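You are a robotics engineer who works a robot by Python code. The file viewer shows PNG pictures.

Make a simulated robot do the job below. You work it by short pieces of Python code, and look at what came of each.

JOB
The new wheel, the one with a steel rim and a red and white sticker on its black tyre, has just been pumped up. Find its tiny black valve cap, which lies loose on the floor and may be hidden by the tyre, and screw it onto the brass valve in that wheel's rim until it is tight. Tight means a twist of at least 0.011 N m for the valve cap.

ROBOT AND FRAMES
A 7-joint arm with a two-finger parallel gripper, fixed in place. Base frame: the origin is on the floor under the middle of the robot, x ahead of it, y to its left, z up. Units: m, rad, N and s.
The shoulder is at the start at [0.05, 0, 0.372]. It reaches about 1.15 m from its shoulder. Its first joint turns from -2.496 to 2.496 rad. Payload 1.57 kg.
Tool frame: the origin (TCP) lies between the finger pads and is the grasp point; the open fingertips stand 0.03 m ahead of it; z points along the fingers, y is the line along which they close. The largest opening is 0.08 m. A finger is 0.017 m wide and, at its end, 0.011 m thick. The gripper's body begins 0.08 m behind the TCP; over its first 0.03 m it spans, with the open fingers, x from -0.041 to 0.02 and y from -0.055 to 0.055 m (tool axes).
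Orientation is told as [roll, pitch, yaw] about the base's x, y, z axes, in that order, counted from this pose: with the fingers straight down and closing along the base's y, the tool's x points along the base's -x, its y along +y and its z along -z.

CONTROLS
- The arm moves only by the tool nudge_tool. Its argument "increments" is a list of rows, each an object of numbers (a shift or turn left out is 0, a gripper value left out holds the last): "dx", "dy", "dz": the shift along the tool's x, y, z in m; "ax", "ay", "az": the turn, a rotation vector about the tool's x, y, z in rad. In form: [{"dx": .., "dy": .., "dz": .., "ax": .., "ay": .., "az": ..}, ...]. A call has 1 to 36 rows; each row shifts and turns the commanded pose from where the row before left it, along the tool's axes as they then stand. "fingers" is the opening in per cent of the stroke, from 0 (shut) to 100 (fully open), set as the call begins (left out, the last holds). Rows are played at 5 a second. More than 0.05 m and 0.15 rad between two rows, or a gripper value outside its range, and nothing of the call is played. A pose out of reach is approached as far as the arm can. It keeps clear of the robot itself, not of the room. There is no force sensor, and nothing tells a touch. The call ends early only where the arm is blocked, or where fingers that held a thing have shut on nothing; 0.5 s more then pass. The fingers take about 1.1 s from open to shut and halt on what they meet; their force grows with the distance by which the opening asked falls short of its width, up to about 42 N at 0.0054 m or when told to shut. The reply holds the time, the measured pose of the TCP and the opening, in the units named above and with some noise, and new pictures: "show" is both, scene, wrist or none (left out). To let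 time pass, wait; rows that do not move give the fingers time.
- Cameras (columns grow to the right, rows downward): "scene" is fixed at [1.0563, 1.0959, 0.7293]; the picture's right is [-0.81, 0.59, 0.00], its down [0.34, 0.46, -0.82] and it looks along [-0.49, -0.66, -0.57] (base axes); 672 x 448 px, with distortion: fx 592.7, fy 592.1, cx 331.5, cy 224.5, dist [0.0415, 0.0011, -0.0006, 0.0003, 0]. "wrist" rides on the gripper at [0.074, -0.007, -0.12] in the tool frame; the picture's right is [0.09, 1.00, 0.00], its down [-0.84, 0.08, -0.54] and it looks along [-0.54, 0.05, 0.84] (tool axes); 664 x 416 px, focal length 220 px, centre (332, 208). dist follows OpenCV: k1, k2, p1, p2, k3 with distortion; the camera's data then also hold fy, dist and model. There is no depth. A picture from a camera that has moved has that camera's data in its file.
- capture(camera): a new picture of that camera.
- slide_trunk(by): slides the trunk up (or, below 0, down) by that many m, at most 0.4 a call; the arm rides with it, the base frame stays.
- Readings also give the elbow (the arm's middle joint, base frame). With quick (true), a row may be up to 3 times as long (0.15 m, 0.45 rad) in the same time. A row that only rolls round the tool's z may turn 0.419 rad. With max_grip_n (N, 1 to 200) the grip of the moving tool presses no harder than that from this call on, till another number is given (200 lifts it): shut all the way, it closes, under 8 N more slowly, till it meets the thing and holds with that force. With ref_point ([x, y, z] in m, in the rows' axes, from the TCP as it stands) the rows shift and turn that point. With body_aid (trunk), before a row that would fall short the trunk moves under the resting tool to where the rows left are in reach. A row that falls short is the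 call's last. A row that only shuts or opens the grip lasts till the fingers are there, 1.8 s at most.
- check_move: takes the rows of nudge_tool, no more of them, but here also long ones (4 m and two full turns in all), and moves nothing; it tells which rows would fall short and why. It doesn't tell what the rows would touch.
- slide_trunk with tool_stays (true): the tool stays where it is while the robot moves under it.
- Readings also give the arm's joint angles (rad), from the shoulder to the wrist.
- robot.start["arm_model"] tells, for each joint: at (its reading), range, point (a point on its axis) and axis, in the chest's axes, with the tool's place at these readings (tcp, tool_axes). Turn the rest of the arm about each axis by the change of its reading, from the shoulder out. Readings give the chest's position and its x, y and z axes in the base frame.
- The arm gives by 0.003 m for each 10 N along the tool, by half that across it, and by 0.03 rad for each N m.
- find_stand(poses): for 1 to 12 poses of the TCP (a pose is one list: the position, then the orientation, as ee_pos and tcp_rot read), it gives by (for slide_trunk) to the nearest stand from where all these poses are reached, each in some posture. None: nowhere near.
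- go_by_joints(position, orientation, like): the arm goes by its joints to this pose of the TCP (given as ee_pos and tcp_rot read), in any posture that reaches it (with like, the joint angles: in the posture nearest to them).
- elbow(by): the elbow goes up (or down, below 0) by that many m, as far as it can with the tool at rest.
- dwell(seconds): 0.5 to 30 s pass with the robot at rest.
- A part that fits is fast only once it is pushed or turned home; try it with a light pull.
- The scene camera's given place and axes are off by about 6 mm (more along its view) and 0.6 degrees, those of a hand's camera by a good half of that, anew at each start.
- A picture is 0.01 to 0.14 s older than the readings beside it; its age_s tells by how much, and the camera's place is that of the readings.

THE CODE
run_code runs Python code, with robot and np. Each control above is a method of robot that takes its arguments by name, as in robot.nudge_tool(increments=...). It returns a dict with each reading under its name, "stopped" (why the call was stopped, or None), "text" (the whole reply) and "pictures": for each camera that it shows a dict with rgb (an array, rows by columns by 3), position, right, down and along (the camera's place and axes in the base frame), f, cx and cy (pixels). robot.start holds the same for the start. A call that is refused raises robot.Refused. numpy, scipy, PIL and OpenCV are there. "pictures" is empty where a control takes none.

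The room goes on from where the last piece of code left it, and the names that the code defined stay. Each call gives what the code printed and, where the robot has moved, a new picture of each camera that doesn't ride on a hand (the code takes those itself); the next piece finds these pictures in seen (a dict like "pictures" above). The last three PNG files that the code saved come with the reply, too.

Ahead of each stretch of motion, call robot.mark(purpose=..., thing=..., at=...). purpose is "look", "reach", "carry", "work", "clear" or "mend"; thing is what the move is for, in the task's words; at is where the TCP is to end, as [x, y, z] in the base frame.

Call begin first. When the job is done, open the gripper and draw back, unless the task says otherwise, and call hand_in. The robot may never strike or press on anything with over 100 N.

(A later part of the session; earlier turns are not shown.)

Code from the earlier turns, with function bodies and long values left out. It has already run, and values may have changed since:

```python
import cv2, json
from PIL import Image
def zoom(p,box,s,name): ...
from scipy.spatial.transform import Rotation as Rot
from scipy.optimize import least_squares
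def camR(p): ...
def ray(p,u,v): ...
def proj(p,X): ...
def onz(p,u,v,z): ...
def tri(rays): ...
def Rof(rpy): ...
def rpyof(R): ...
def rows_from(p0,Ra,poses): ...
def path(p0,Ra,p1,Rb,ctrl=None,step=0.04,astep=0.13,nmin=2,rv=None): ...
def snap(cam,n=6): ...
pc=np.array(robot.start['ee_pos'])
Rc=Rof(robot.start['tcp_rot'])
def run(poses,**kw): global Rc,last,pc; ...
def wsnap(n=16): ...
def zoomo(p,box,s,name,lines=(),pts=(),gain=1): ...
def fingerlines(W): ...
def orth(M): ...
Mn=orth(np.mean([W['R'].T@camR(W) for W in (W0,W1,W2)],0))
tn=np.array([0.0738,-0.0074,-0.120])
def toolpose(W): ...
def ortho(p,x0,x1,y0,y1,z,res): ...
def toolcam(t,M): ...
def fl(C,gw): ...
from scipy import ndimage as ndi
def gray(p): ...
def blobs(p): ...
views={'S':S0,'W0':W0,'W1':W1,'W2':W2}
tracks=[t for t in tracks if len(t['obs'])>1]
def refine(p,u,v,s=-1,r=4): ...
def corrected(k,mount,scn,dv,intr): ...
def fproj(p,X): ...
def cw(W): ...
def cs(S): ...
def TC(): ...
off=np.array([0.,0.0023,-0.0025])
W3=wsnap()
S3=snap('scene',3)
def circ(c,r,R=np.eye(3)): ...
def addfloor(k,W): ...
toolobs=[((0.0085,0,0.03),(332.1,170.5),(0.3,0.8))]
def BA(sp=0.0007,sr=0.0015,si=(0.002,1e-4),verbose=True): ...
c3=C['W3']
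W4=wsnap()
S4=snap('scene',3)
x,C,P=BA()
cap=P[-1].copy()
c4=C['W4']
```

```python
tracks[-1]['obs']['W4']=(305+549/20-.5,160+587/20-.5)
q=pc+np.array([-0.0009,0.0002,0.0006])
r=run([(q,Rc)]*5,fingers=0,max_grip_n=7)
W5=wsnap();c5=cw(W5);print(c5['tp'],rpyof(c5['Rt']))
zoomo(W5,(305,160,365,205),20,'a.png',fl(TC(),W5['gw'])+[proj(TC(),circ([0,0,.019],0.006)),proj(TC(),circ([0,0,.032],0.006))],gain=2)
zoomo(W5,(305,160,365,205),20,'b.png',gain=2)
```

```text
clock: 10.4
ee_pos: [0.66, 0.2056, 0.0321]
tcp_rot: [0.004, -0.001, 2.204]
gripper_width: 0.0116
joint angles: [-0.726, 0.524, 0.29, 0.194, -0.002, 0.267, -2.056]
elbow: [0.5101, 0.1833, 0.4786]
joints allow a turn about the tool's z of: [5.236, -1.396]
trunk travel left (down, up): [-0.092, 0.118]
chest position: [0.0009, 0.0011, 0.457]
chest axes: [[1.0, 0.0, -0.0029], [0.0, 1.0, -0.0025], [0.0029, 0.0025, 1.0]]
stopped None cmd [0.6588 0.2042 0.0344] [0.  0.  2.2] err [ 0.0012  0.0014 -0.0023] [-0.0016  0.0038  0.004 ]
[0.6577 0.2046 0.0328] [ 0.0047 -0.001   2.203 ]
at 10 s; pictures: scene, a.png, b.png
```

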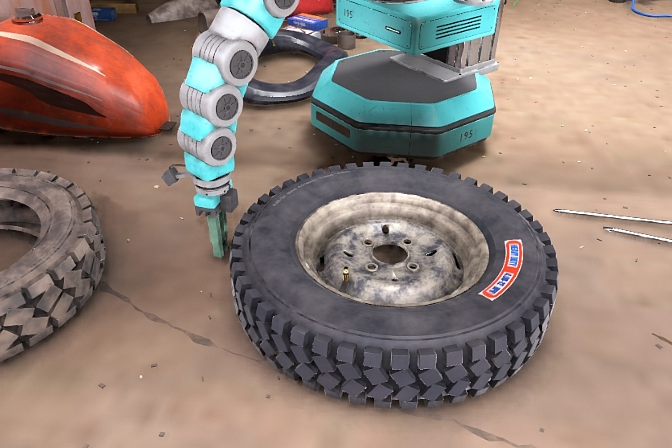

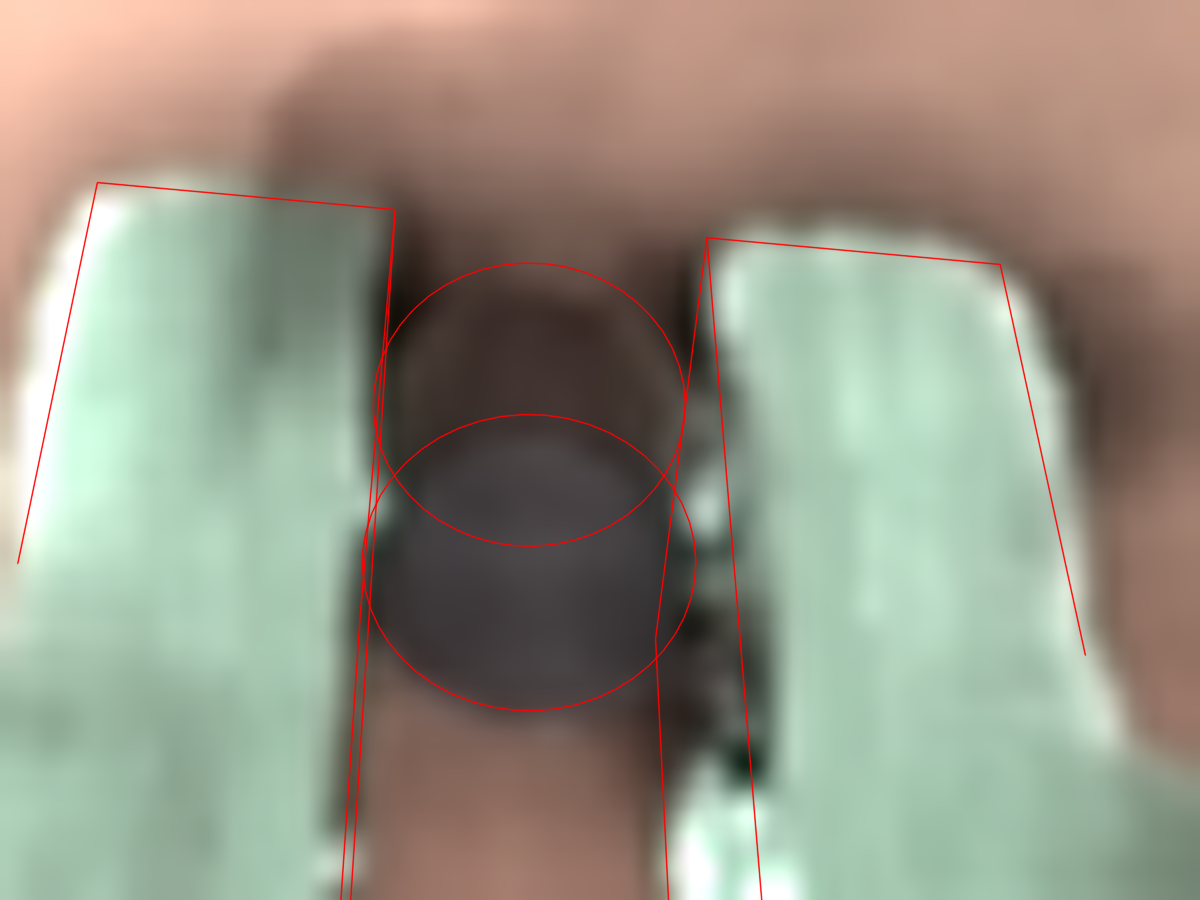

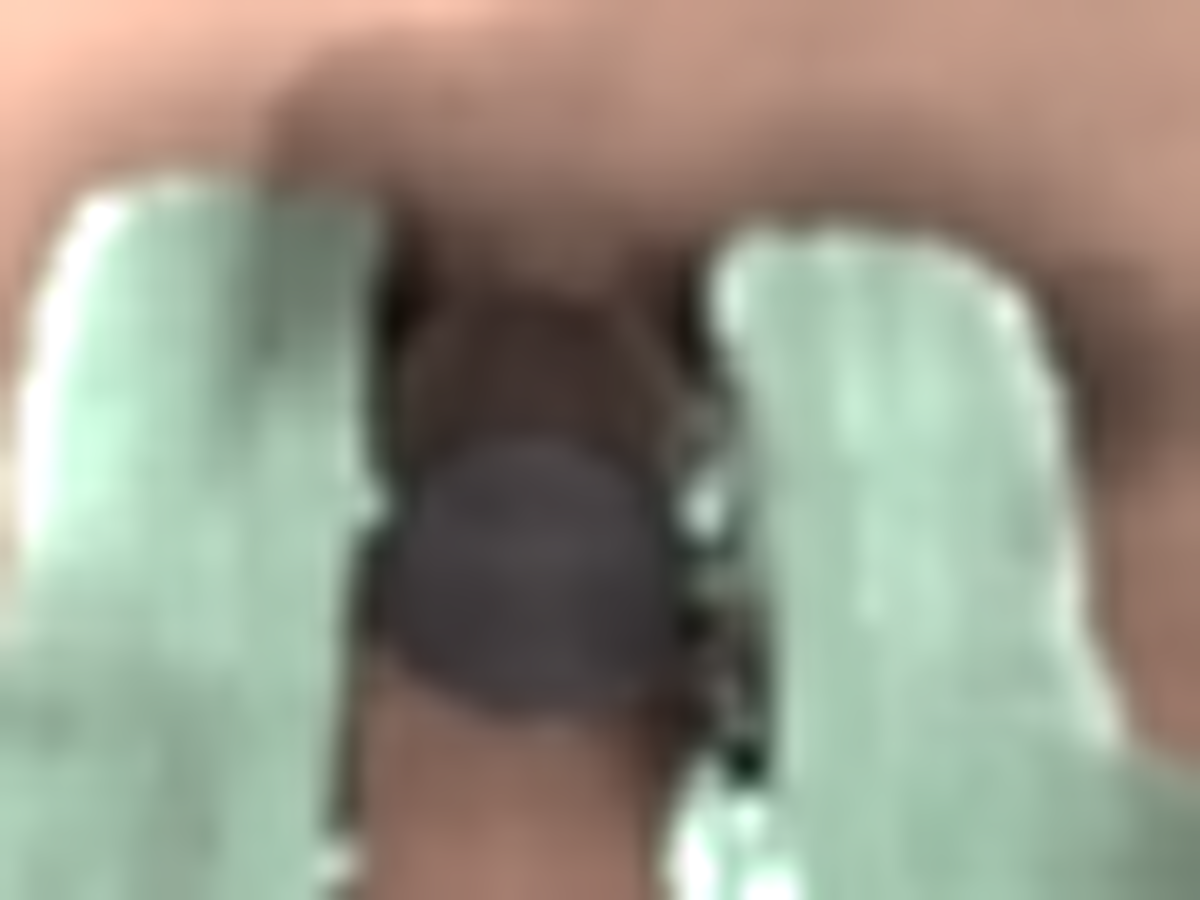

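```python
print('top/dark',tri([ray(C['S'],345.5,267.8),ray(C['W1'],311.9,243.7)]))
print('top/bright',tri([ray(C['S'],345.6,270.9),ray(C['W1'],311.9,243.7)]))
print('collar/bright',tri([ray(C['S'],345.6,270.9),ray(C['W1'],312.5,238.6)]))
print('base',tri([ray(C['S'],345.5,280.5),ray(C['W1'],312.2,233)]))
V=np.array([0.585,0.5,0.114])
l1=path(pc,Rc,[0.612,0.425,0.205],Rof([0,0,2.85]),ctrl=[[pc[0],pc[1],0.2],[pc[0],pc[1],0.25]])
for p_,R_ in l1: print(p_,np.hypot(*(p_[:2]-[0.47,0.479])))
for yw in (3.0,3.15,3.3,3.45):
    l2=path(*l1[-1],V+[0,0,0.065],Rof([0,0,yw]));l3=path(*l2[-1],V+[0,0,0.025],Rof([0,0,yw]))
    print(yw,robot.check_move(increments=rows_from(pc,Rc,l1+l2+l3)+[dict(az=2.8),dict(az=2.8)])['text'])
```

```text
top/dark (array([0.5824, 0.5021, 0.1181]), [np.float64(0.00026742655845331866), np.float64(0.0002674265584530106)])
top/bright (array([0.5839, 0.505 , 0.1144]), [np.float64(0.0005918952911974425), np.float64(0.000591895291197548)])
collar/bright (array([0.5808, 0.4998, 0.1094]), [np.float64(0.00021321081445547927), np.float64(0.0002132108144553453)])
base (array([0.5831, 0.5024, 0.092 ]), [np.float64(0.0005778206483099001), np.float64(0.00057782064830997)])
[0.6588 0.2043 0.0597] 0.3333424550830791
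[0.6587 0.2046 0.0881] 0.3330325919757966
[0.6584 0.2058 0.1173] 0.3318860696739981
[0.6578 0.2088 0.1452] 0.32904673936242695
[0.6565 0.2148 0.17  ] 0.3234479040572636
[0.6544 0.2249 0.1904] 0.31398477394389324
[0.6512 0.2402 0.2056] 0.29975342853864223
[0.6467 0.2614 0.2155] 0.2803278793438785
[0.6409 0.2884 0.2201] 0.2560394546216133
[0.6342 0.3205 0.2203] 0.2282139958878822
[0.6267 0.3558 0.2169] 0.1992939861575712
[0.619  0.3918 0.2113] 0.17267755124292028
[0.612 0.425 0.205] 0.15192103211866356
3.0 would fall short: row 20 (row 20: joint 7 at its end (1 is at the shoulder); short by 0.001 m and 0.175 rad; another posture of the arm reaches the last pose; with body_aid the robot looks for a place from which the rows are in reach)
3.15 every row is in reach
3.3 every row is in reach
3.45 every row is in reach
at 10 s; pictures: scene
```

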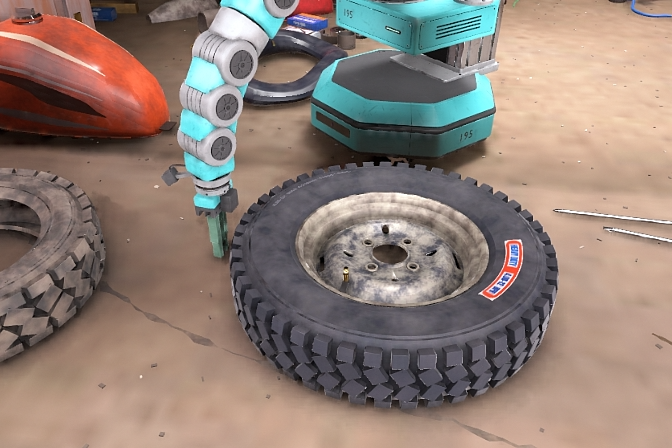

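```python
V=np.array([0.5824,0.502,0.118])
robot.mark(purpose='carry',thing='valve cap',at=[V[0],V[1],0.145])
l1=path(pc,Rc,[0.606,0.44,0.205],Rof([0,0,3.0]),ctrl=[[pc[0],pc[1],0.2],[pc[0],pc[1],0.25]])
r=run(l1)
W6=wsnap();S6=snap('scene',3);c6=cw(W6)
zoom(W6,(0,0,664,416),2,'a.png')
u,v=proj(c6,V-[0,0,.02])[0].astype(int);print(u,v)
zoomo(W6,(u-25,v-25,u+25,v+25),18,'b.png',pts=proj(c6,V+np.outer([0,-.01,-.02,-.03,-.04],[0,0,1])))
zoomo(W6,(305,160,365,205),20,'c.png',[proj(TC(),circ([-0.0006,0,.019],0.0058)),proj(TC(),circ([-0.0006,0,.032],0.0058))],gain=1.3)
```

```text
clock: 13.5
ee_pos: [0.6061, 0.4407, 0.2059]
tcp_rot: [0.002, -0.005, 3.002]
gripper_width: 0.0113
joint angles: [-0.874, 0.449, 0.15, 0.154, -0.066, 0.393, -2.395]
elbow: [0.4419, 0.3243, 0.5932]
joints allow a turn about the tool's z of: [5.585, -0.698]
trunk travel left (down, up): [-0.092, 0.118]
chest position: [0.0008, 0.0016, 0.4571]
chest axes: [[1.0, -0.0006, -0.0025], [0.0006, 1.0, -0.0036], [0.0025, 0.0036, 1.0]]
stopped None cmd [0.606 0.44  0.205] [0. 0. 3.] err [0.0001 0.0007 0.0009] [-0.0013  0.0052  0.002 ]
277 170
at 13 s; pictures: scene, a.png, b.png, c.png
```

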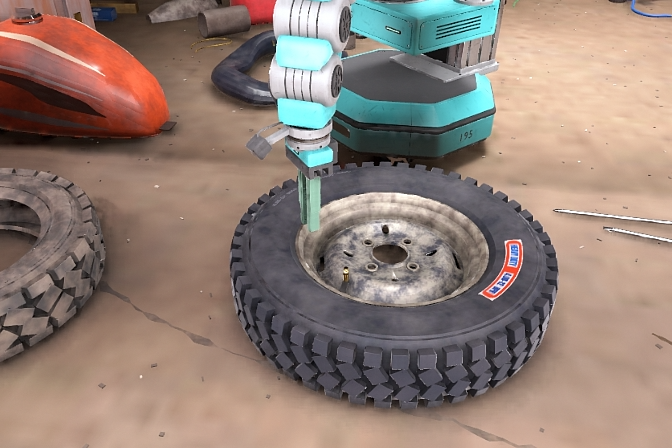

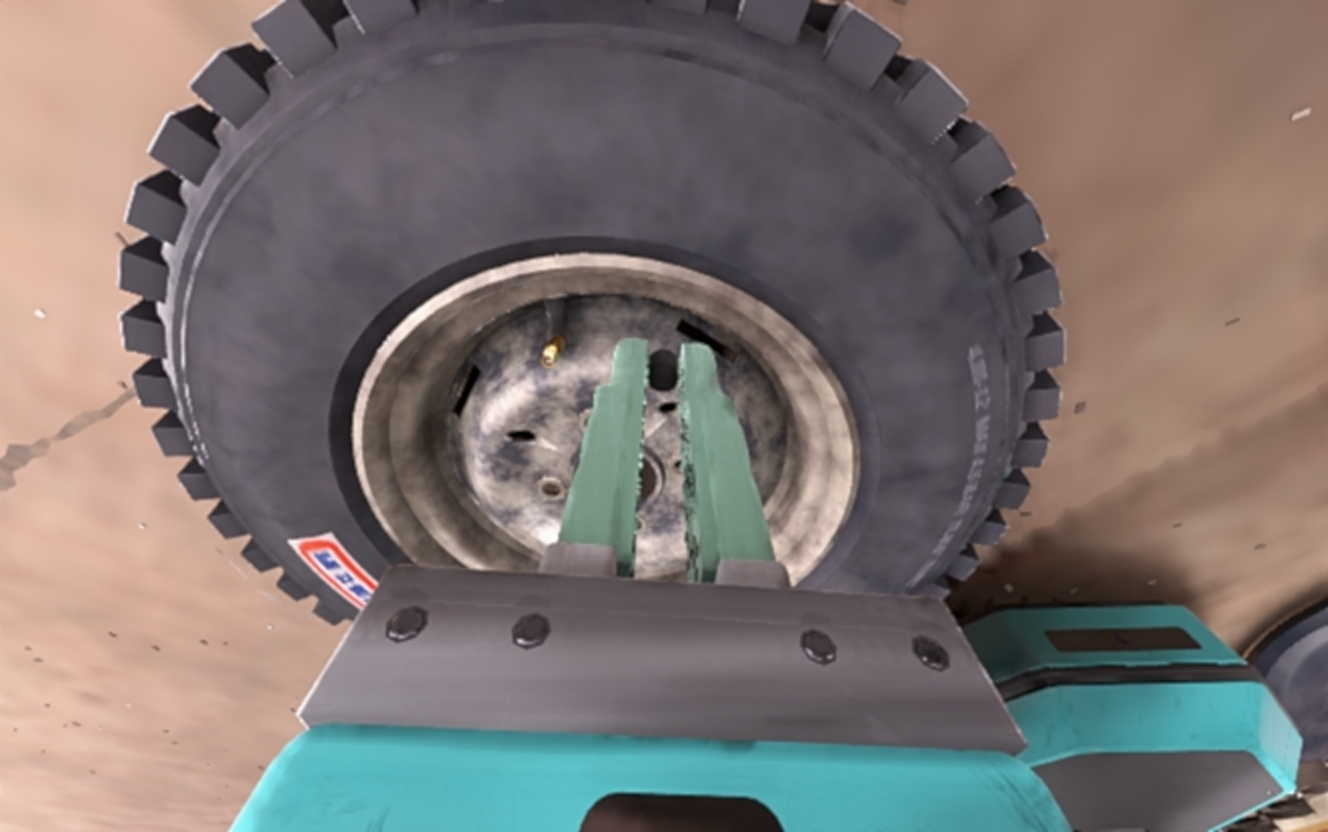

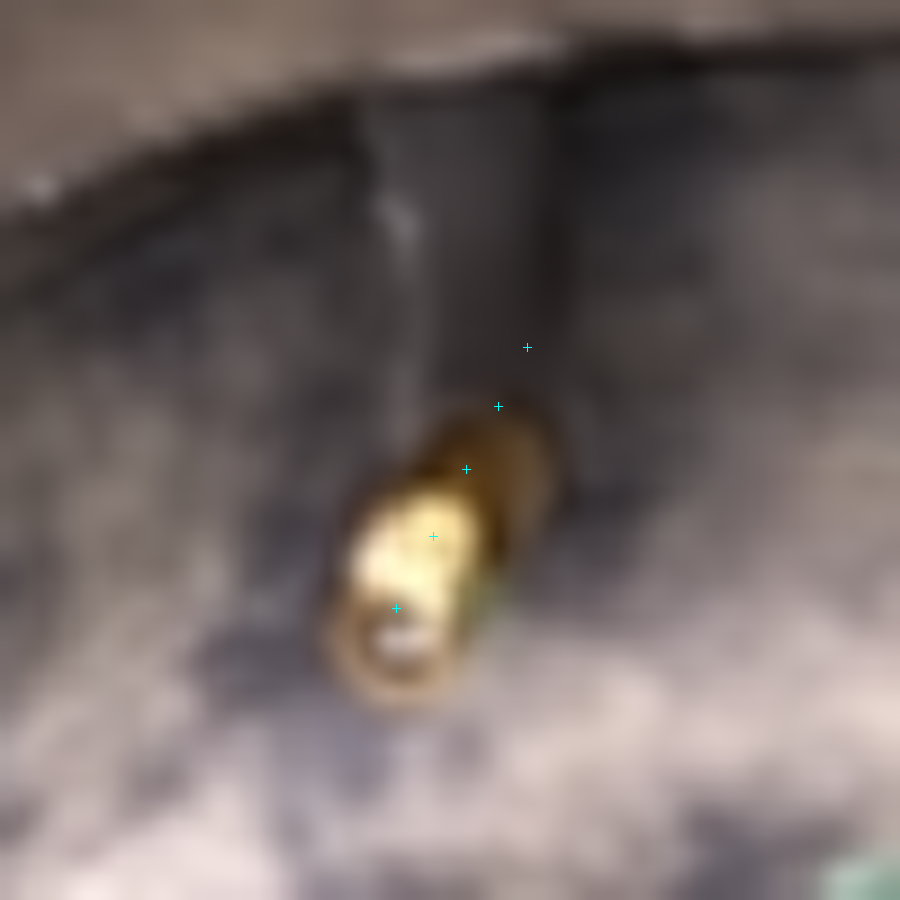

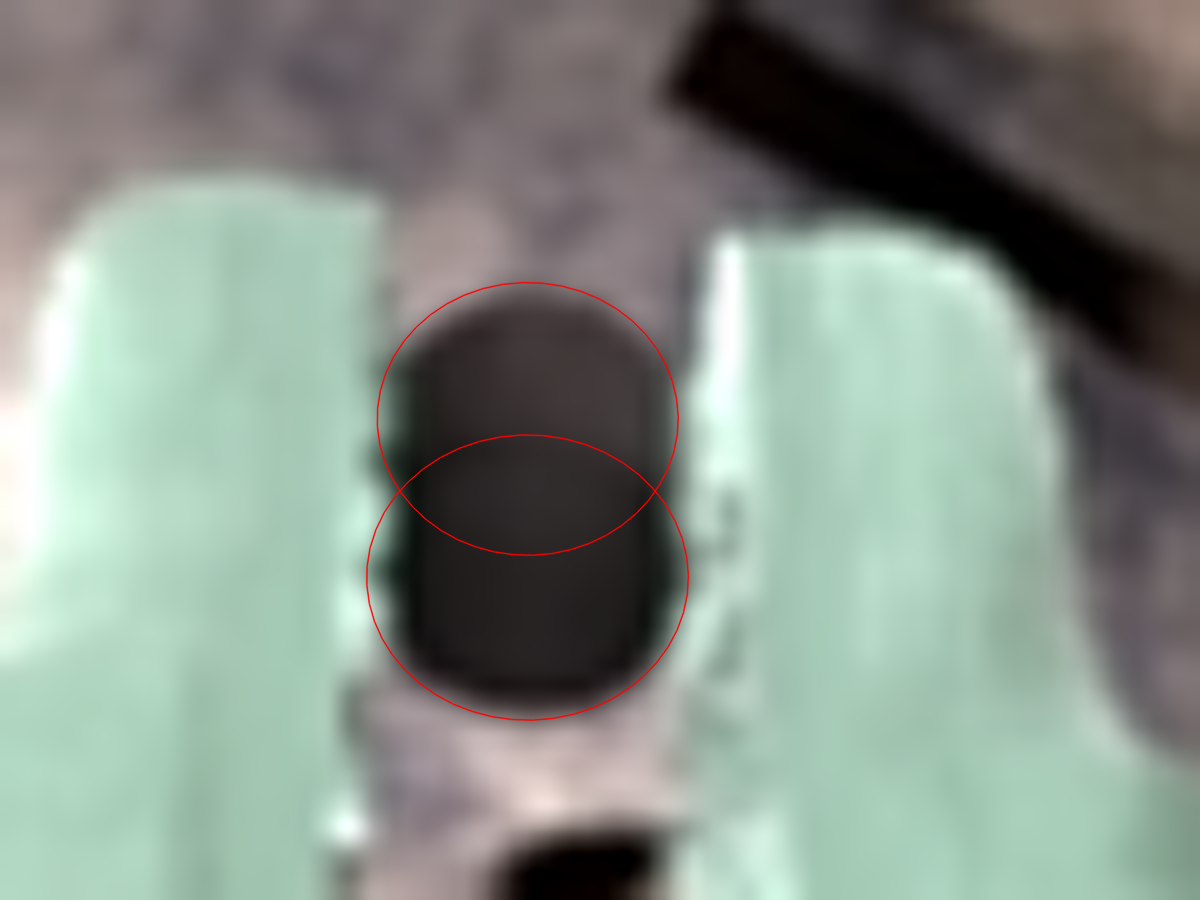

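```python
addfloor('W6',W6)
h=[t for t in tracks if not t['floor'] and 'name' not in t]
h[2]['obs']['W6']=refine(W6,275.3,243.3,r=3);print(h[2]['obs'],proj(c6,h[2]['X']))
vt=dict(X=V.copy(),floor=False,name='vtop',obs={'S':(345.5,267.8),'W1':(311.9,243.7),'W6':(273.56,180.0)})
vb=dict(X=V-[0,0,.026],floor=False,name='vbase',obs={'S':(345.4,280.3),'W1':(312.2,232.8),'W6':(278.7,170.6)})
vc=dict(X=V-[0,0,.009],floor=False,name='vcollar',obs={'S':(345.6,270.9),'W1':(312.5,238.9),'W6':(275.1,176.4)})
tracks+= [vt,vb,vc]
x,C,P=BA()
for t in (vt,vb,vc): print(t['name'],tri([ray(C[k],*t['obs'][k]) for k in('W1','W6')]))
def valvelines(c,V): return [proj(c,circ(V,0.0038)),proj(c,circ(V-[0,0,0.009],0.0048)),proj(c,circ(V-[0,0,0.026],0.004))]
ims=[]
for k in('S','W1','W6'):
    u,v=proj(C[k],vt['X']-[0,0,.012])[0].astype(int)
    ims.append(np.vstack([zoomo(views[k],(u-10,v-13,u+10,v+13),20,None,L) for L in (valvelines(C[k],vt['X']),[])]))
Image.fromarray(np.hstack(ims)).save('a.png')
```

```text
W6 [614.9389 161.4705] [ 0.8675 -1.032 ]
W6 [538.8856 203.6323] [ 0.4431 -0.3398]
W6 [511.3    257.1348] [ 0.8485 -0.5972]
W6 [133.5987 311.8978] [0.6921 1.4263]
W6 [111.7209 320.468 ] [0.5372 0.7935]
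{'S': (np.float64(412.16740297065627), np.float64(266.9666060447027)), 'W1': (np.float64(388.1824161773012), np.float64(225.8318108994201)), 'W0': (np.float64(321.9630178939423), np.float64(273.3964216968739)), 'W6': (np.float64(275.93999867979284), np.float64(245.8346041657071))} [[275.0786 242.2195]]
cost 69.59511313394565 
mount [ 0.0004  0.0003 -0.0017 -0.002   0.0038 -0.004 ] [0.0006 0.0003 0.0006 0.0012 0.001  0.0014] 
scene [-0.0081 -0.0148 -0.0123  0.0032  0.0109 -0.0004] 
intr [-0.001  0.   ] [0.0014 0.0001]
[[-0.      0.      0.0005  0.0002  0.0004  0.0018]
 [-0.0004  0.0002  0.0004 -0.0001 -0.0001  0.0026]
 [-0.0006 -0.0008  0.0009  0.0004  0.0017 -0.0017]
 [-0.0001  0.0003 -0.0002  0.0016 -0.0018  0.0015]
 [ 0.0007  0.0003 -0.0009 -0.0008 -0.0006 -0.0003]
 [ 0.0005  0.0001 -0.0006 -0.0014  0.0002 -0.0032]]
{'S': 0.079, 'W0': 0.095, 'W1': 0.061, 'W2': 0.1, 'W3': 0.048, 'W4': 0.063, 'W6': 0.094}
captop [0.6585 0.2053 0.0129] {'W1': array([-0.05,  0.01]), 'W2': array([ 0.09, -0.06]), 'S': array([0.12, 0.06]), 'W3': array([-0.04, -0.13]), 'W4': array([-0.01,  0.15])}
vtop [0.582  0.502  0.1183] {'S': array([ 0.15, -0.07]), 'W1': array([-0.06, -0.03]), 'W6': array([ 0.  , -0.06])}
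vbase [0.5816 0.5018 0.0923] {'S': array([ 0.06, -0.28]), 'W1': array([ 0.95, -0.03]), 'W6': array([-0.03, -0.4 ])}
vcollar [0.5817 0.5021 0.1094] {'S': array([0.08, 1.11]), 'W1': array([-0.11,  0.93]), 'W6': array([0.22, 0.08])}
vtop (array([0.5819, 0.502 , 0.1183]), [np.float64(2.5053327417521876e-05), np.float64(2.5053327417504566e-05)])
vbase (array([0.5823, 0.5008, 0.0941]), [np.float64(0.0006540935141323457), np.float64(0.0006540935141324359)])
vcollar (array([0.5814, 0.5024, 0.1076]), [np.float64(0.0005382425412867416), np.float64(0.0005382425412868774)])
at 13 s; pictures: a.png
```

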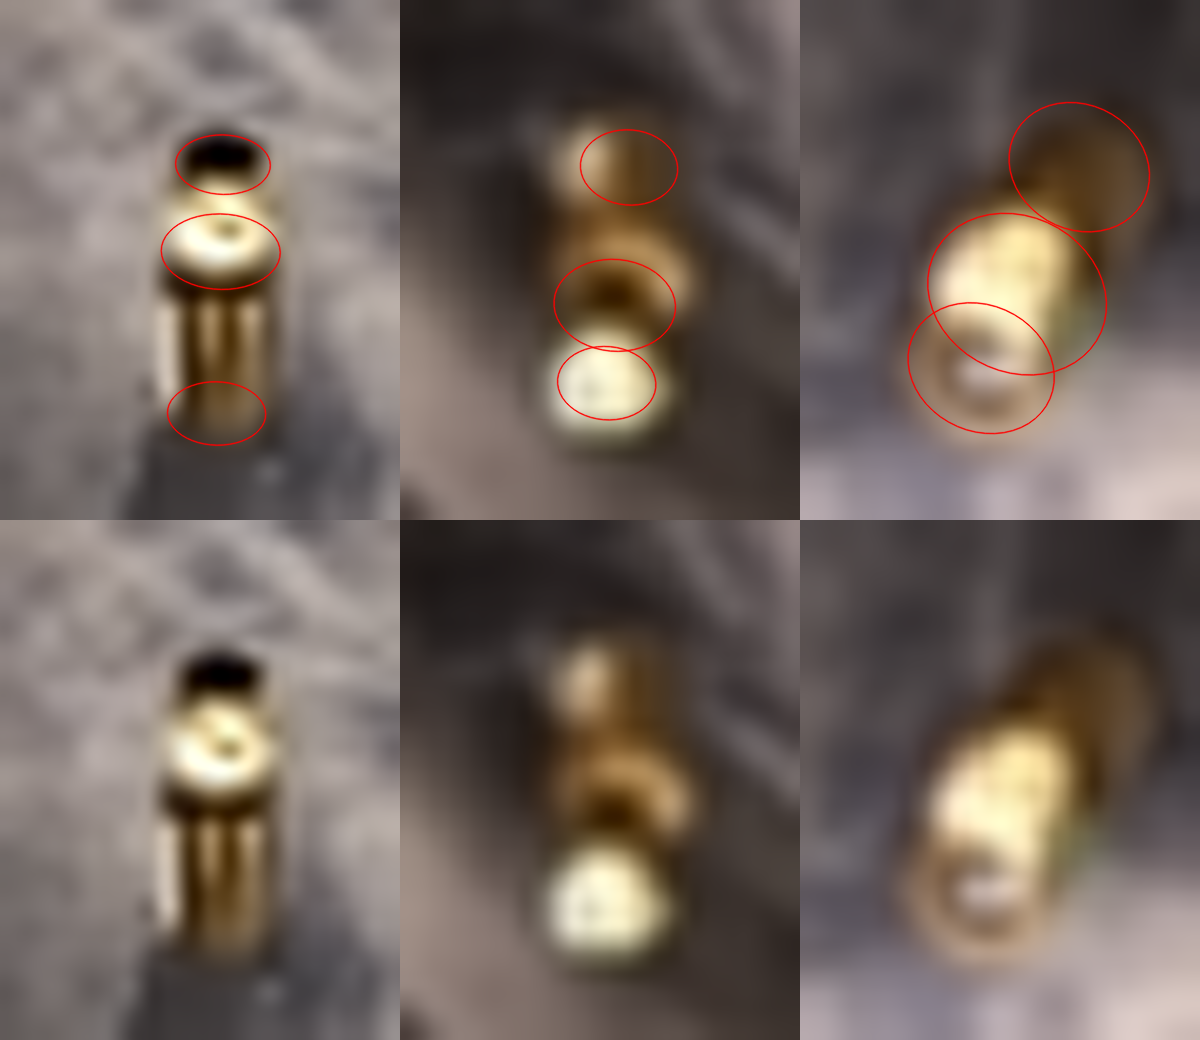

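```python
del h[2]['obs']['W6']; tracks=[t for t in tracks if t.get('name') not in('vbase','vcollar')]
x,C,P=BA(verbose=False);V=vt['X'].copy();print(V,C['W6']['tp']-pc)
capT=np.array([-0.0006,0,0.032])
Rv=Rof([0,0,3.5])
tgt=V+[0,0,0.024]-Rv@capT-np.array([0.0003,0.0008,-0.0005])
r=run(path(pc,Rc,tgt,Rv,ctrl=[tgt+[0,0,0.025]],step=0.022,astep=0.12))
W7=wsnap();S7=snap('scene',4);c7=cw(W7);print(c7['tp'],rpyof(c7['Rt']))
def caplines(): return [proj(TC(),circ(capT-[0,0,.013],0.0058)),proj(TC(),circ(capT,0.0058))]
zoomo(W7,(305,145,365,200),18,'a.png',caplines()+valvelines(c7,V))
zoomo(W7,(315,148,350,183),28,'b.png')
zoomo(S7,(320,230,375,295),14,'c.png')
```

```text
[0.5819 0.502  0.1184] [0.0006 0.0006 0.0017]
clock: 15.0
ee_pos: [0.5801, 0.5017, 0.1739]
tcp_rot: [0.0, 0.003, -2.787]
gripper_width: 0.0113
joint angles: [-0.801, 0.489, 0.031, 0.115, -0.005, 0.403, -2.754]
elbow: [0.4292, 0.3588, 0.5559]
joints allow a turn about the tool's z of: [5.934, -0.349]
trunk travel left (down, up): [-0.092, 0.118]
chest position: [0.0007, 0.0018, 0.4571]
chest axes: [[1.0, 0.0, -0.0023], [-0.0001, 1.0, -0.0038], [0.0023, 0.0038, 1.0]]
stopped None cmd [0.5821 0.5014 0.1749] [ 0.      0.     -2.7832] err [-0.002   0.0003 -0.001 ] [ 0.001  -0.0028 -0.0038]
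[0.5816 0.5004 0.1747] [-0.0002  0.001  -2.7873]
at 15 s; pictures: scene, a.png, b.png, c.png
```

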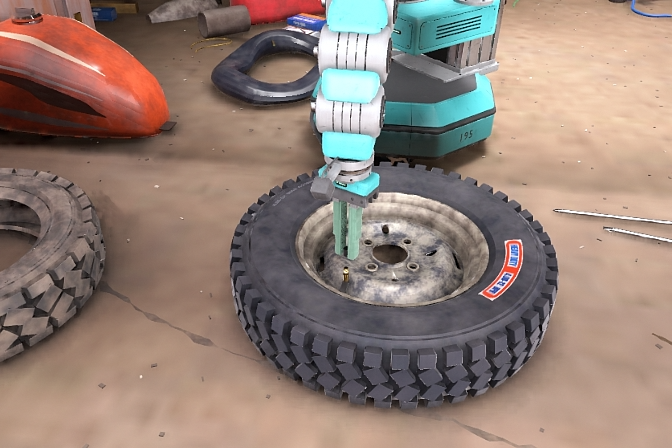

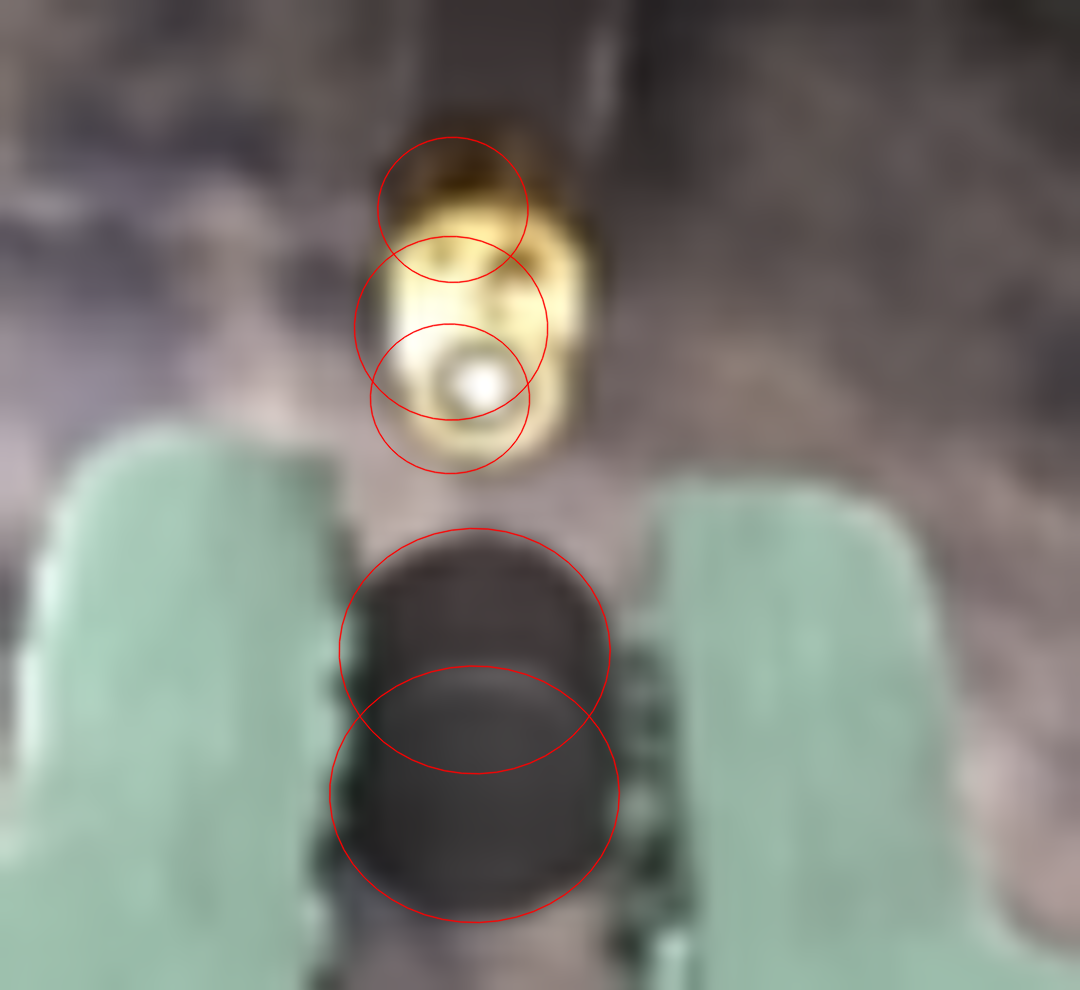

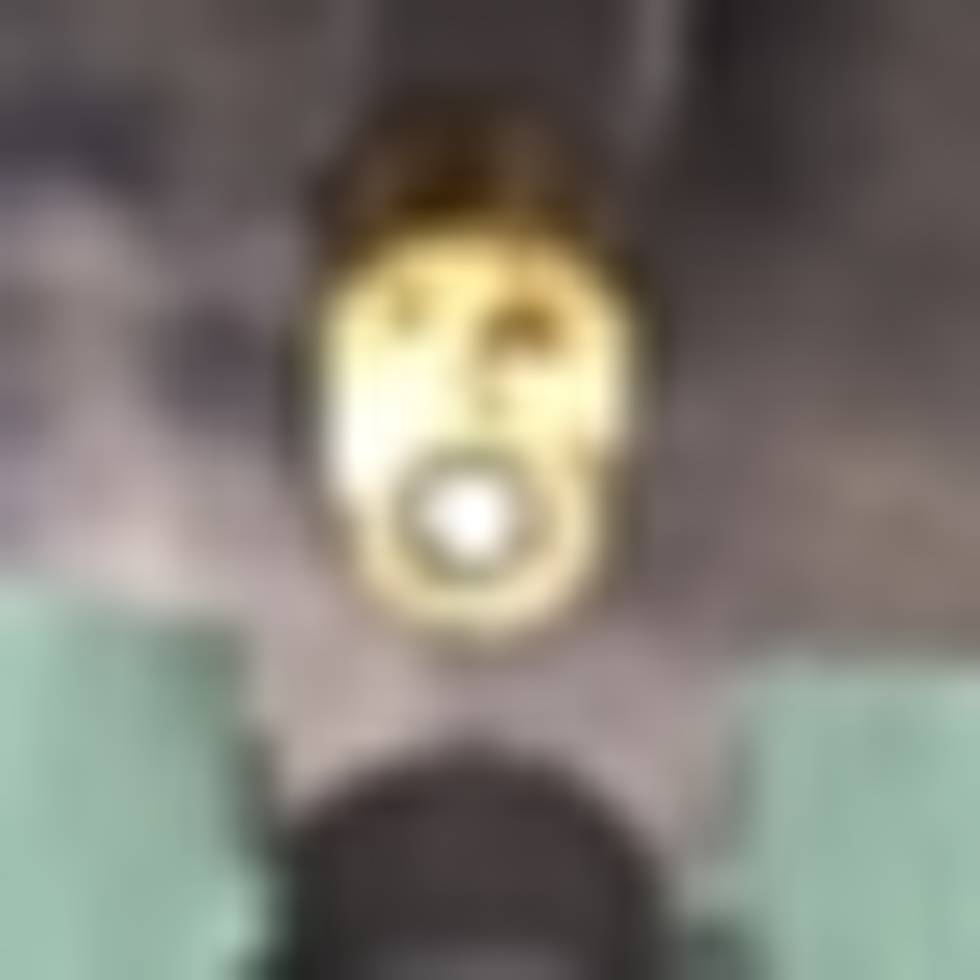

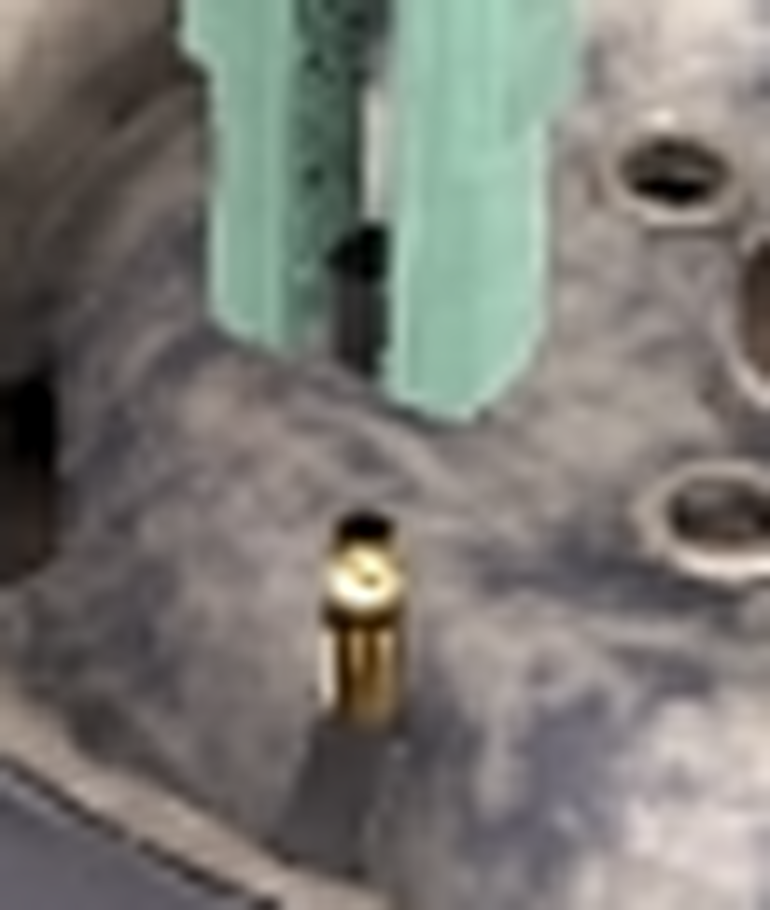

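```python
addfloor('W7',W7);vt['obs']['W7']=(331.3,165.95)
x,C,P=BA();V=vt['X'].copy();c7=C['W7']
print('tp',c7['tp'],'cmd',pc,'valve in tool',c7['Rt'].T@(V-c7['tp']))
g=gray(W7);print(np.round(g[170:200,330:333].mean(1)));g=gray(W6);print(np.round(g[170:200,330:333].mean(1)))
T=TC()
for nm,uv,z in [('bottom near',(331,173.9),.032),('top near',(331,181.3),.019),('top far',(331,195.1),.019)]: print(nm,onz(T,*uv,z))
cS=C['S']
def fing3d(cam,tp,Rt,gw):
    L=[]
    for s in(-1,1):
        y0=s*gw/2;y1=y0+s*.011
        L.append(proj(cam,tp+np.array([(.0085,y0,.03),(-.0085,y0,.03),(-.0085,y1,.03),(.0085,y1,.03),(.0085,y0,.03),(.0085,y0,0)])@Rt.T))
    L+= [proj(cam,tp+circ(capT,.0058)@Rt.T),proj(cam,tp+circ(capT-[0,0,.013],.0058)@Rt.T)]
    return L
zoomo(S7,(320,230,375,295),14,'c.png',fing3d(cS,c7['tp'],c7['Rt'],0.0113)+valvelines(cS,V))
zoom(W7,(0,0,664,416),2,'a.png')
```

```text
W7 [551.3245 269.6757] [ 0.3826 -0.3175]
W7 [581.3718 313.3729] [ 0.2691 -0.0768]
W7 [567.9701 314.3745] [ 0.0623 -0.3793]
cost 51.63252195205938 
mount [ 0.0003  0.0002 -0.0015 -0.0022  0.0037 -0.0035] [0.0006 0.0003 0.0006 0.0011 0.001  0.0013] 
scene [-0.0072 -0.0158 -0.0128  0.0034  0.0119 -0.0002] 
intr [-0.0011 -0.    ] [0.0014 0.0001]
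[[ 0.0002  0.0001  0.0004  0.0002  0.0002  0.0018]
 [-0.0001  0.0001  0.0003 -0.0001  0.0001  0.0026]
 [-0.0005 -0.0009  0.0009  0.0004  0.0017 -0.0019]
 [-0.0001  0.0002 -0.0002  0.0016 -0.0018  0.0013]
 [ 0.0008  0.0002 -0.0009 -0.0008 -0.0006 -0.0004]
 [ 0.0005 -0.0002 -0.0007 -0.0011  0.0001 -0.0031]
 [-0.0007  0.0007  0.0003 -0.      0.0002  0.0004]]
{'S': 0.079, 'W0': 0.086, 'W1': 0.048, 'W2': 0.093, 'W3': 0.047, 'W4': 0.063, 'W6': 0.103, 'W7': 0.058}
captop [0.6586 0.2053 0.013 ] {'W1': array([-0.03,  0.03]), 'W2': array([ 0.08, -0.07]), 'S': array([0.09, 0.04]), 'W3': array([-0.04, -0.14]), 'W4': array([-0.  ,  0.16])}
vtop [0.5823 0.5017 0.1184] {'S': array([ 0.13, -0.21]), 'W1': array([-0.06, -0.02]), 'W6': array([ 0.07, -0.28]), 'W7': array([-0.12,  0.04])}
tp [0.5809 0.5011 0.175 ] cmd [0.5821 0.5014 0.1749] valve in tool [ 0.0015 -0.      0.0566]
[160. 135. 149. 150. 118.  75.  63.  64.  64.  63.  59.  65.  86.  72.  62.  63.  63.  62.  60.  57.  56.  56.  59.  61.  58.  68. 105. 119. 113. 117.]
[ 91.  91.  96.  98.  79.  52.  45.  46.  45.  43.  41.  37.  34.  35.  35.  34.  33.  30.  29.  28.  28.  28.  28.  26.  23.  61. 119. 143. 154. 161.]
bottom near [ 0.0052 -0.0005  0.032 ]
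top near [ 0.0054 -0.0006  0.019 ]
top far [-0.0058  0.0005  0.019 ]
at 15 s; pictures: c.png, a.png
```

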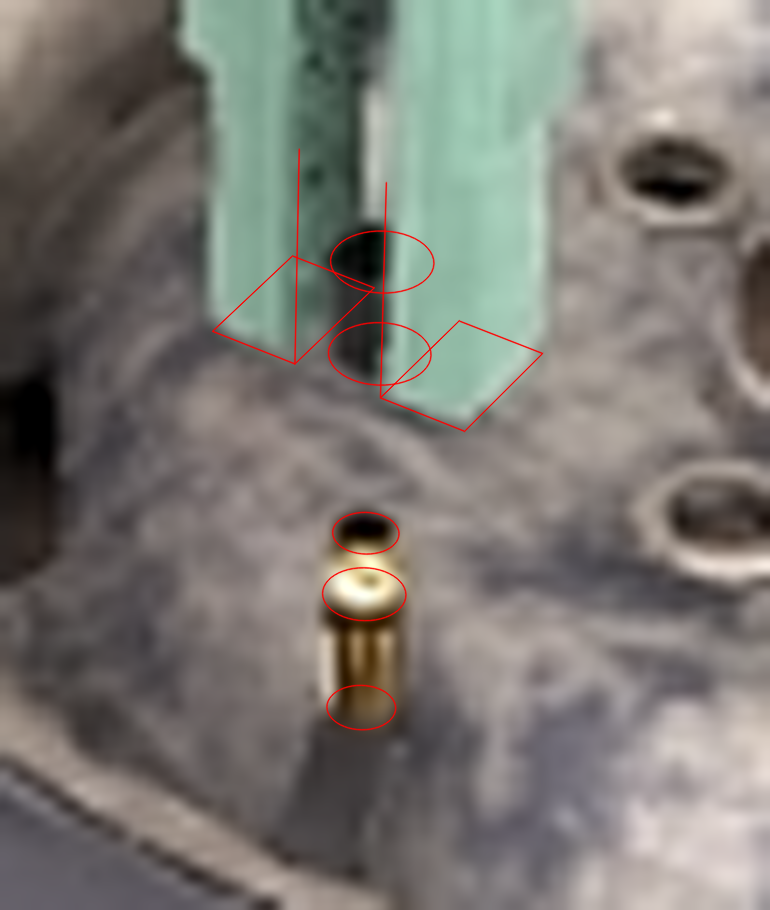

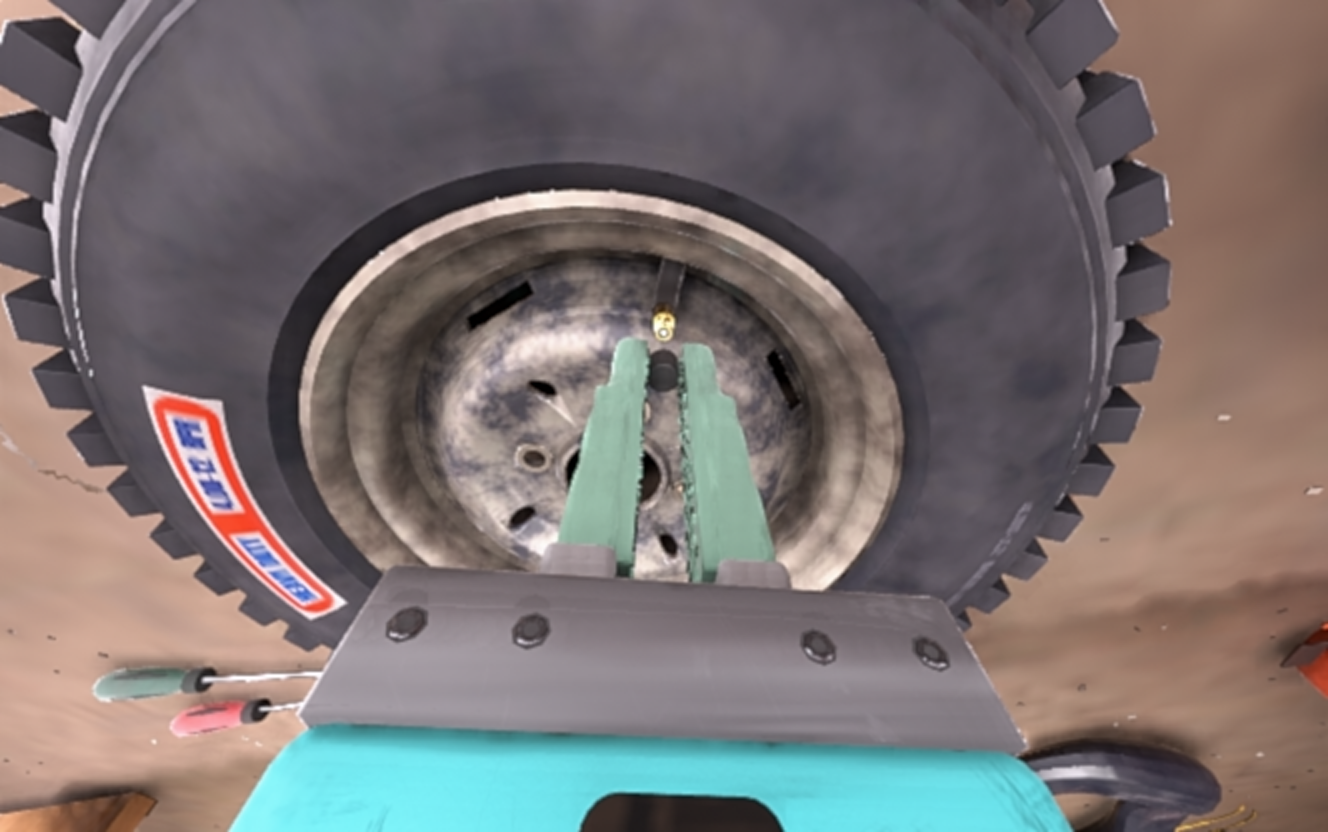

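```python
capT=np.array([-0.0003,0,0.032])
tgt=pc+Rc@np.array([0.0017,0,0.0212])
r=run(path(pc,Rc,tgt,Rc,ctrl=[tgt+[0,0,0.012]],step=0.007))
W8=wsnap();S8=snap('scene',4);c8=cw(W8);print(c8['tp'],rpyof(c8['Rt']))
# map of wheel features, referenced to W7
gm=np.ones((416,664),np.uint8)
cv2.fillPoly(gm,[np.array([(300,162),(364,165),(404,282),(480,290),(545,416),(105,416),(185,275),(262,268)])],0)
def hp(g): return ndi.gaussian_filter(g,0.7)-ndi.gaussian_filter(g,4)
def match(cA,cB,uv,z,rad=7,srch=7,maskB=gm):
    n=rad+srch;yy,xx=np.mgrid[-n:n+1,-n:n+1]
    U=np.stack([xx.ravel()+uv[0],yy.ravel()+uv[1]],1)
    d=np.c_[(U-[cA['cx'],cA['cy']])/cA['f'],np.ones(len(U))]@camR(cA).T
    X=cA['position']+d*((z-cA['position'][2])/d[:,2:])
    if ((X-cB['position'])@cB['along']).min()<0.02: return None
    UB=fproj(cB,X).reshape(2*n+1,2*n+1,2).astype(np.float32)
    H,Wd=cB['rgb'].shape[:2]
    if UB.min()<1 or UB[...,0].max()>Wd-2 or UB[...,1].max()>H-2: return None
    inn=UB[srch:-srch,srch:-srch].astype(int)
    if maskB is not None and not maskB[inn[...,1],inn[...,0]].all(): return None
    for c in(cA,cB):
        if 'hp' not in c: c['hp']=hp(np.log(gray(c)+15)).astype(np.float32)
    Bp=cv2.remap(cB['hp'],UB[...,0],UB[...,1],cv2.INTER_CUBIC)
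    A=cv2.getRectSubPix(cA['hp'],(2*rad+1,2*rad+1),(float(uv[0]),float(uv[1])))
    m=cv2.matchTemplate(Bp,A,cv2.TM_CCOEFF_NORMED);j,i=np.unravel_index(m.argmax(),m.shape)
    if m.max()<0.8 or i in(0,2*srch) or j in(0,2*srch): return None
    gx=(m[j,i+1]-m[j,i-1])/2;gy=(m[j+1,i]-m[j-1,i])/2
    Hh=np.array([[m[j,i+1]+m[j,i-1]-2*m[j,i],(m[j+1,i+1]+m[j-1,i-1]-m[j+1,i-1]-m[j-1,i+1])/4],[0,m[j+1,i]+m[j-1,i]-2*m[j,i]]]);Hh[1,0]=Hh[0,1]
    dd=-np.linalg.solve(Hh,[gx,gy])
    if np.abs(dd).max()>1: return None
    q=[[j+dd[1]+rad],[i+dd[0]+rad]]
    return np.array([ndi.map_coordinates(UB[...,k].astype(float),q,order=1)[0] for k in(0,1)])
fp=cv2.goodFeaturesToTrack(np.log(gray(W7)+15).astype(np.float32),400,0.01,6,mask=cv2.erode(gm,np.ones((15,15))),blockSize=5)[:,0]
MAP=[]
for uv in fp:
    X=onz(c7,*uv,0.11);rr=np.hypot(*(X[:2]-[0.467,0.48]))
    if rr>0.29: continue
    z=0.11 if rr>0.14 else 0.07
    b=match(c7,C['W6'],uv,z)
    if b is None: continue
    X,e=tri([ray(c7,*uv),ray(C['W6'],*b)])
    if e[0]<0.0005 and 0.02<X[2]<0.135: MAP.append((uv.astype(float),onz(c7,*uv,X[2])))
print(len(fp),len(MAP))
def locate(W,ref=None,mp=None):
    ref=ref or c7;mp=mp or MAP
    c=cw(W);ob=[(X,match(ref,c,uv,X[2],srch=5)) for uv,X in mp];ob=[o for o in ob if o[1] is not None]
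    X=np.array([o[0] for o in ob]);U=np.array([o[1] for o in ob]);views['Wt']=W
    f=least_squares(lambda d:np.r_[(fproj(corrected('Wt',x[:6],None,d,x[12:14]),X)-U).ravel()/0.2,d/np.r_[[.002]*3,[.004]*3]],np.zeros(6),loss='cauchy',x_scale=.001)
    c=corrected('Wt',x[:6],None,f.x,x[12:14]);del views['Wt']
    print('n',len(ob),'med',np.median(np.abs(f.fun))*.2,'d',f.x,'tp',c['tp'],rpyof(c['Rt']),'tp-cmd',c['tp']-W['pc'],'valve in tool',c['Rt'].T@(V-c['tp']))
    return c
c8=locate(W8)
zoomo(W8,(305,150,365,205),18,'a.png',caplines()+valvelines(c8,V))
zoomo(S8,(320,240,375,295),16,'c.png',fing3d(cS,c8['tp'],c8['Rt'],0.0113)+valvelines(cS,V))
```

```text
clock: 16.2
ee_pos: [0.5842, 0.5019, 0.1529]
tcp_rot: [0.0, 0.001, -2.778]
gripper_width: 0.0113
joint angles: [-0.791, 0.508, 0.024, 0.101, -0.002, 0.403, -2.761]
elbow: [0.4308, 0.3645, 0.5351]
joints allow a turn about the tool's z of: [5.934, -0.349]
trunk travel left (down, up): [-0.092, 0.118]
chest position: [0.0007, 0.0017, 0.4571]
chest axes: [[1.0, 0.0, -0.0024], [0.0, 1.0, -0.0038], [0.0024, 0.0038, 1.0]]
stopped None cmd [0.5837 0.502  0.1537] [ 0.      0.     -2.7832] err [ 0.0005 -0.0001 -0.0008] [ 0.0004 -0.0009  0.0052]
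[0.5832 0.502  0.1544] [ 0.0006  0.0002 -2.7781]
241 33
n 27 med 0.14478563758923713 d [ 0.0009  0.001  -0.0001 -0.0008 -0.0001  0.0006] tp [0.5841 0.503  0.1543] [ 0.0014  0.     -2.7775] tp-cmd [0.0004 0.001  0.0006] valve in tool [-0.0022  0.0005  0.0359]
at 16 s; pictures: scene, a.png, c.png
```

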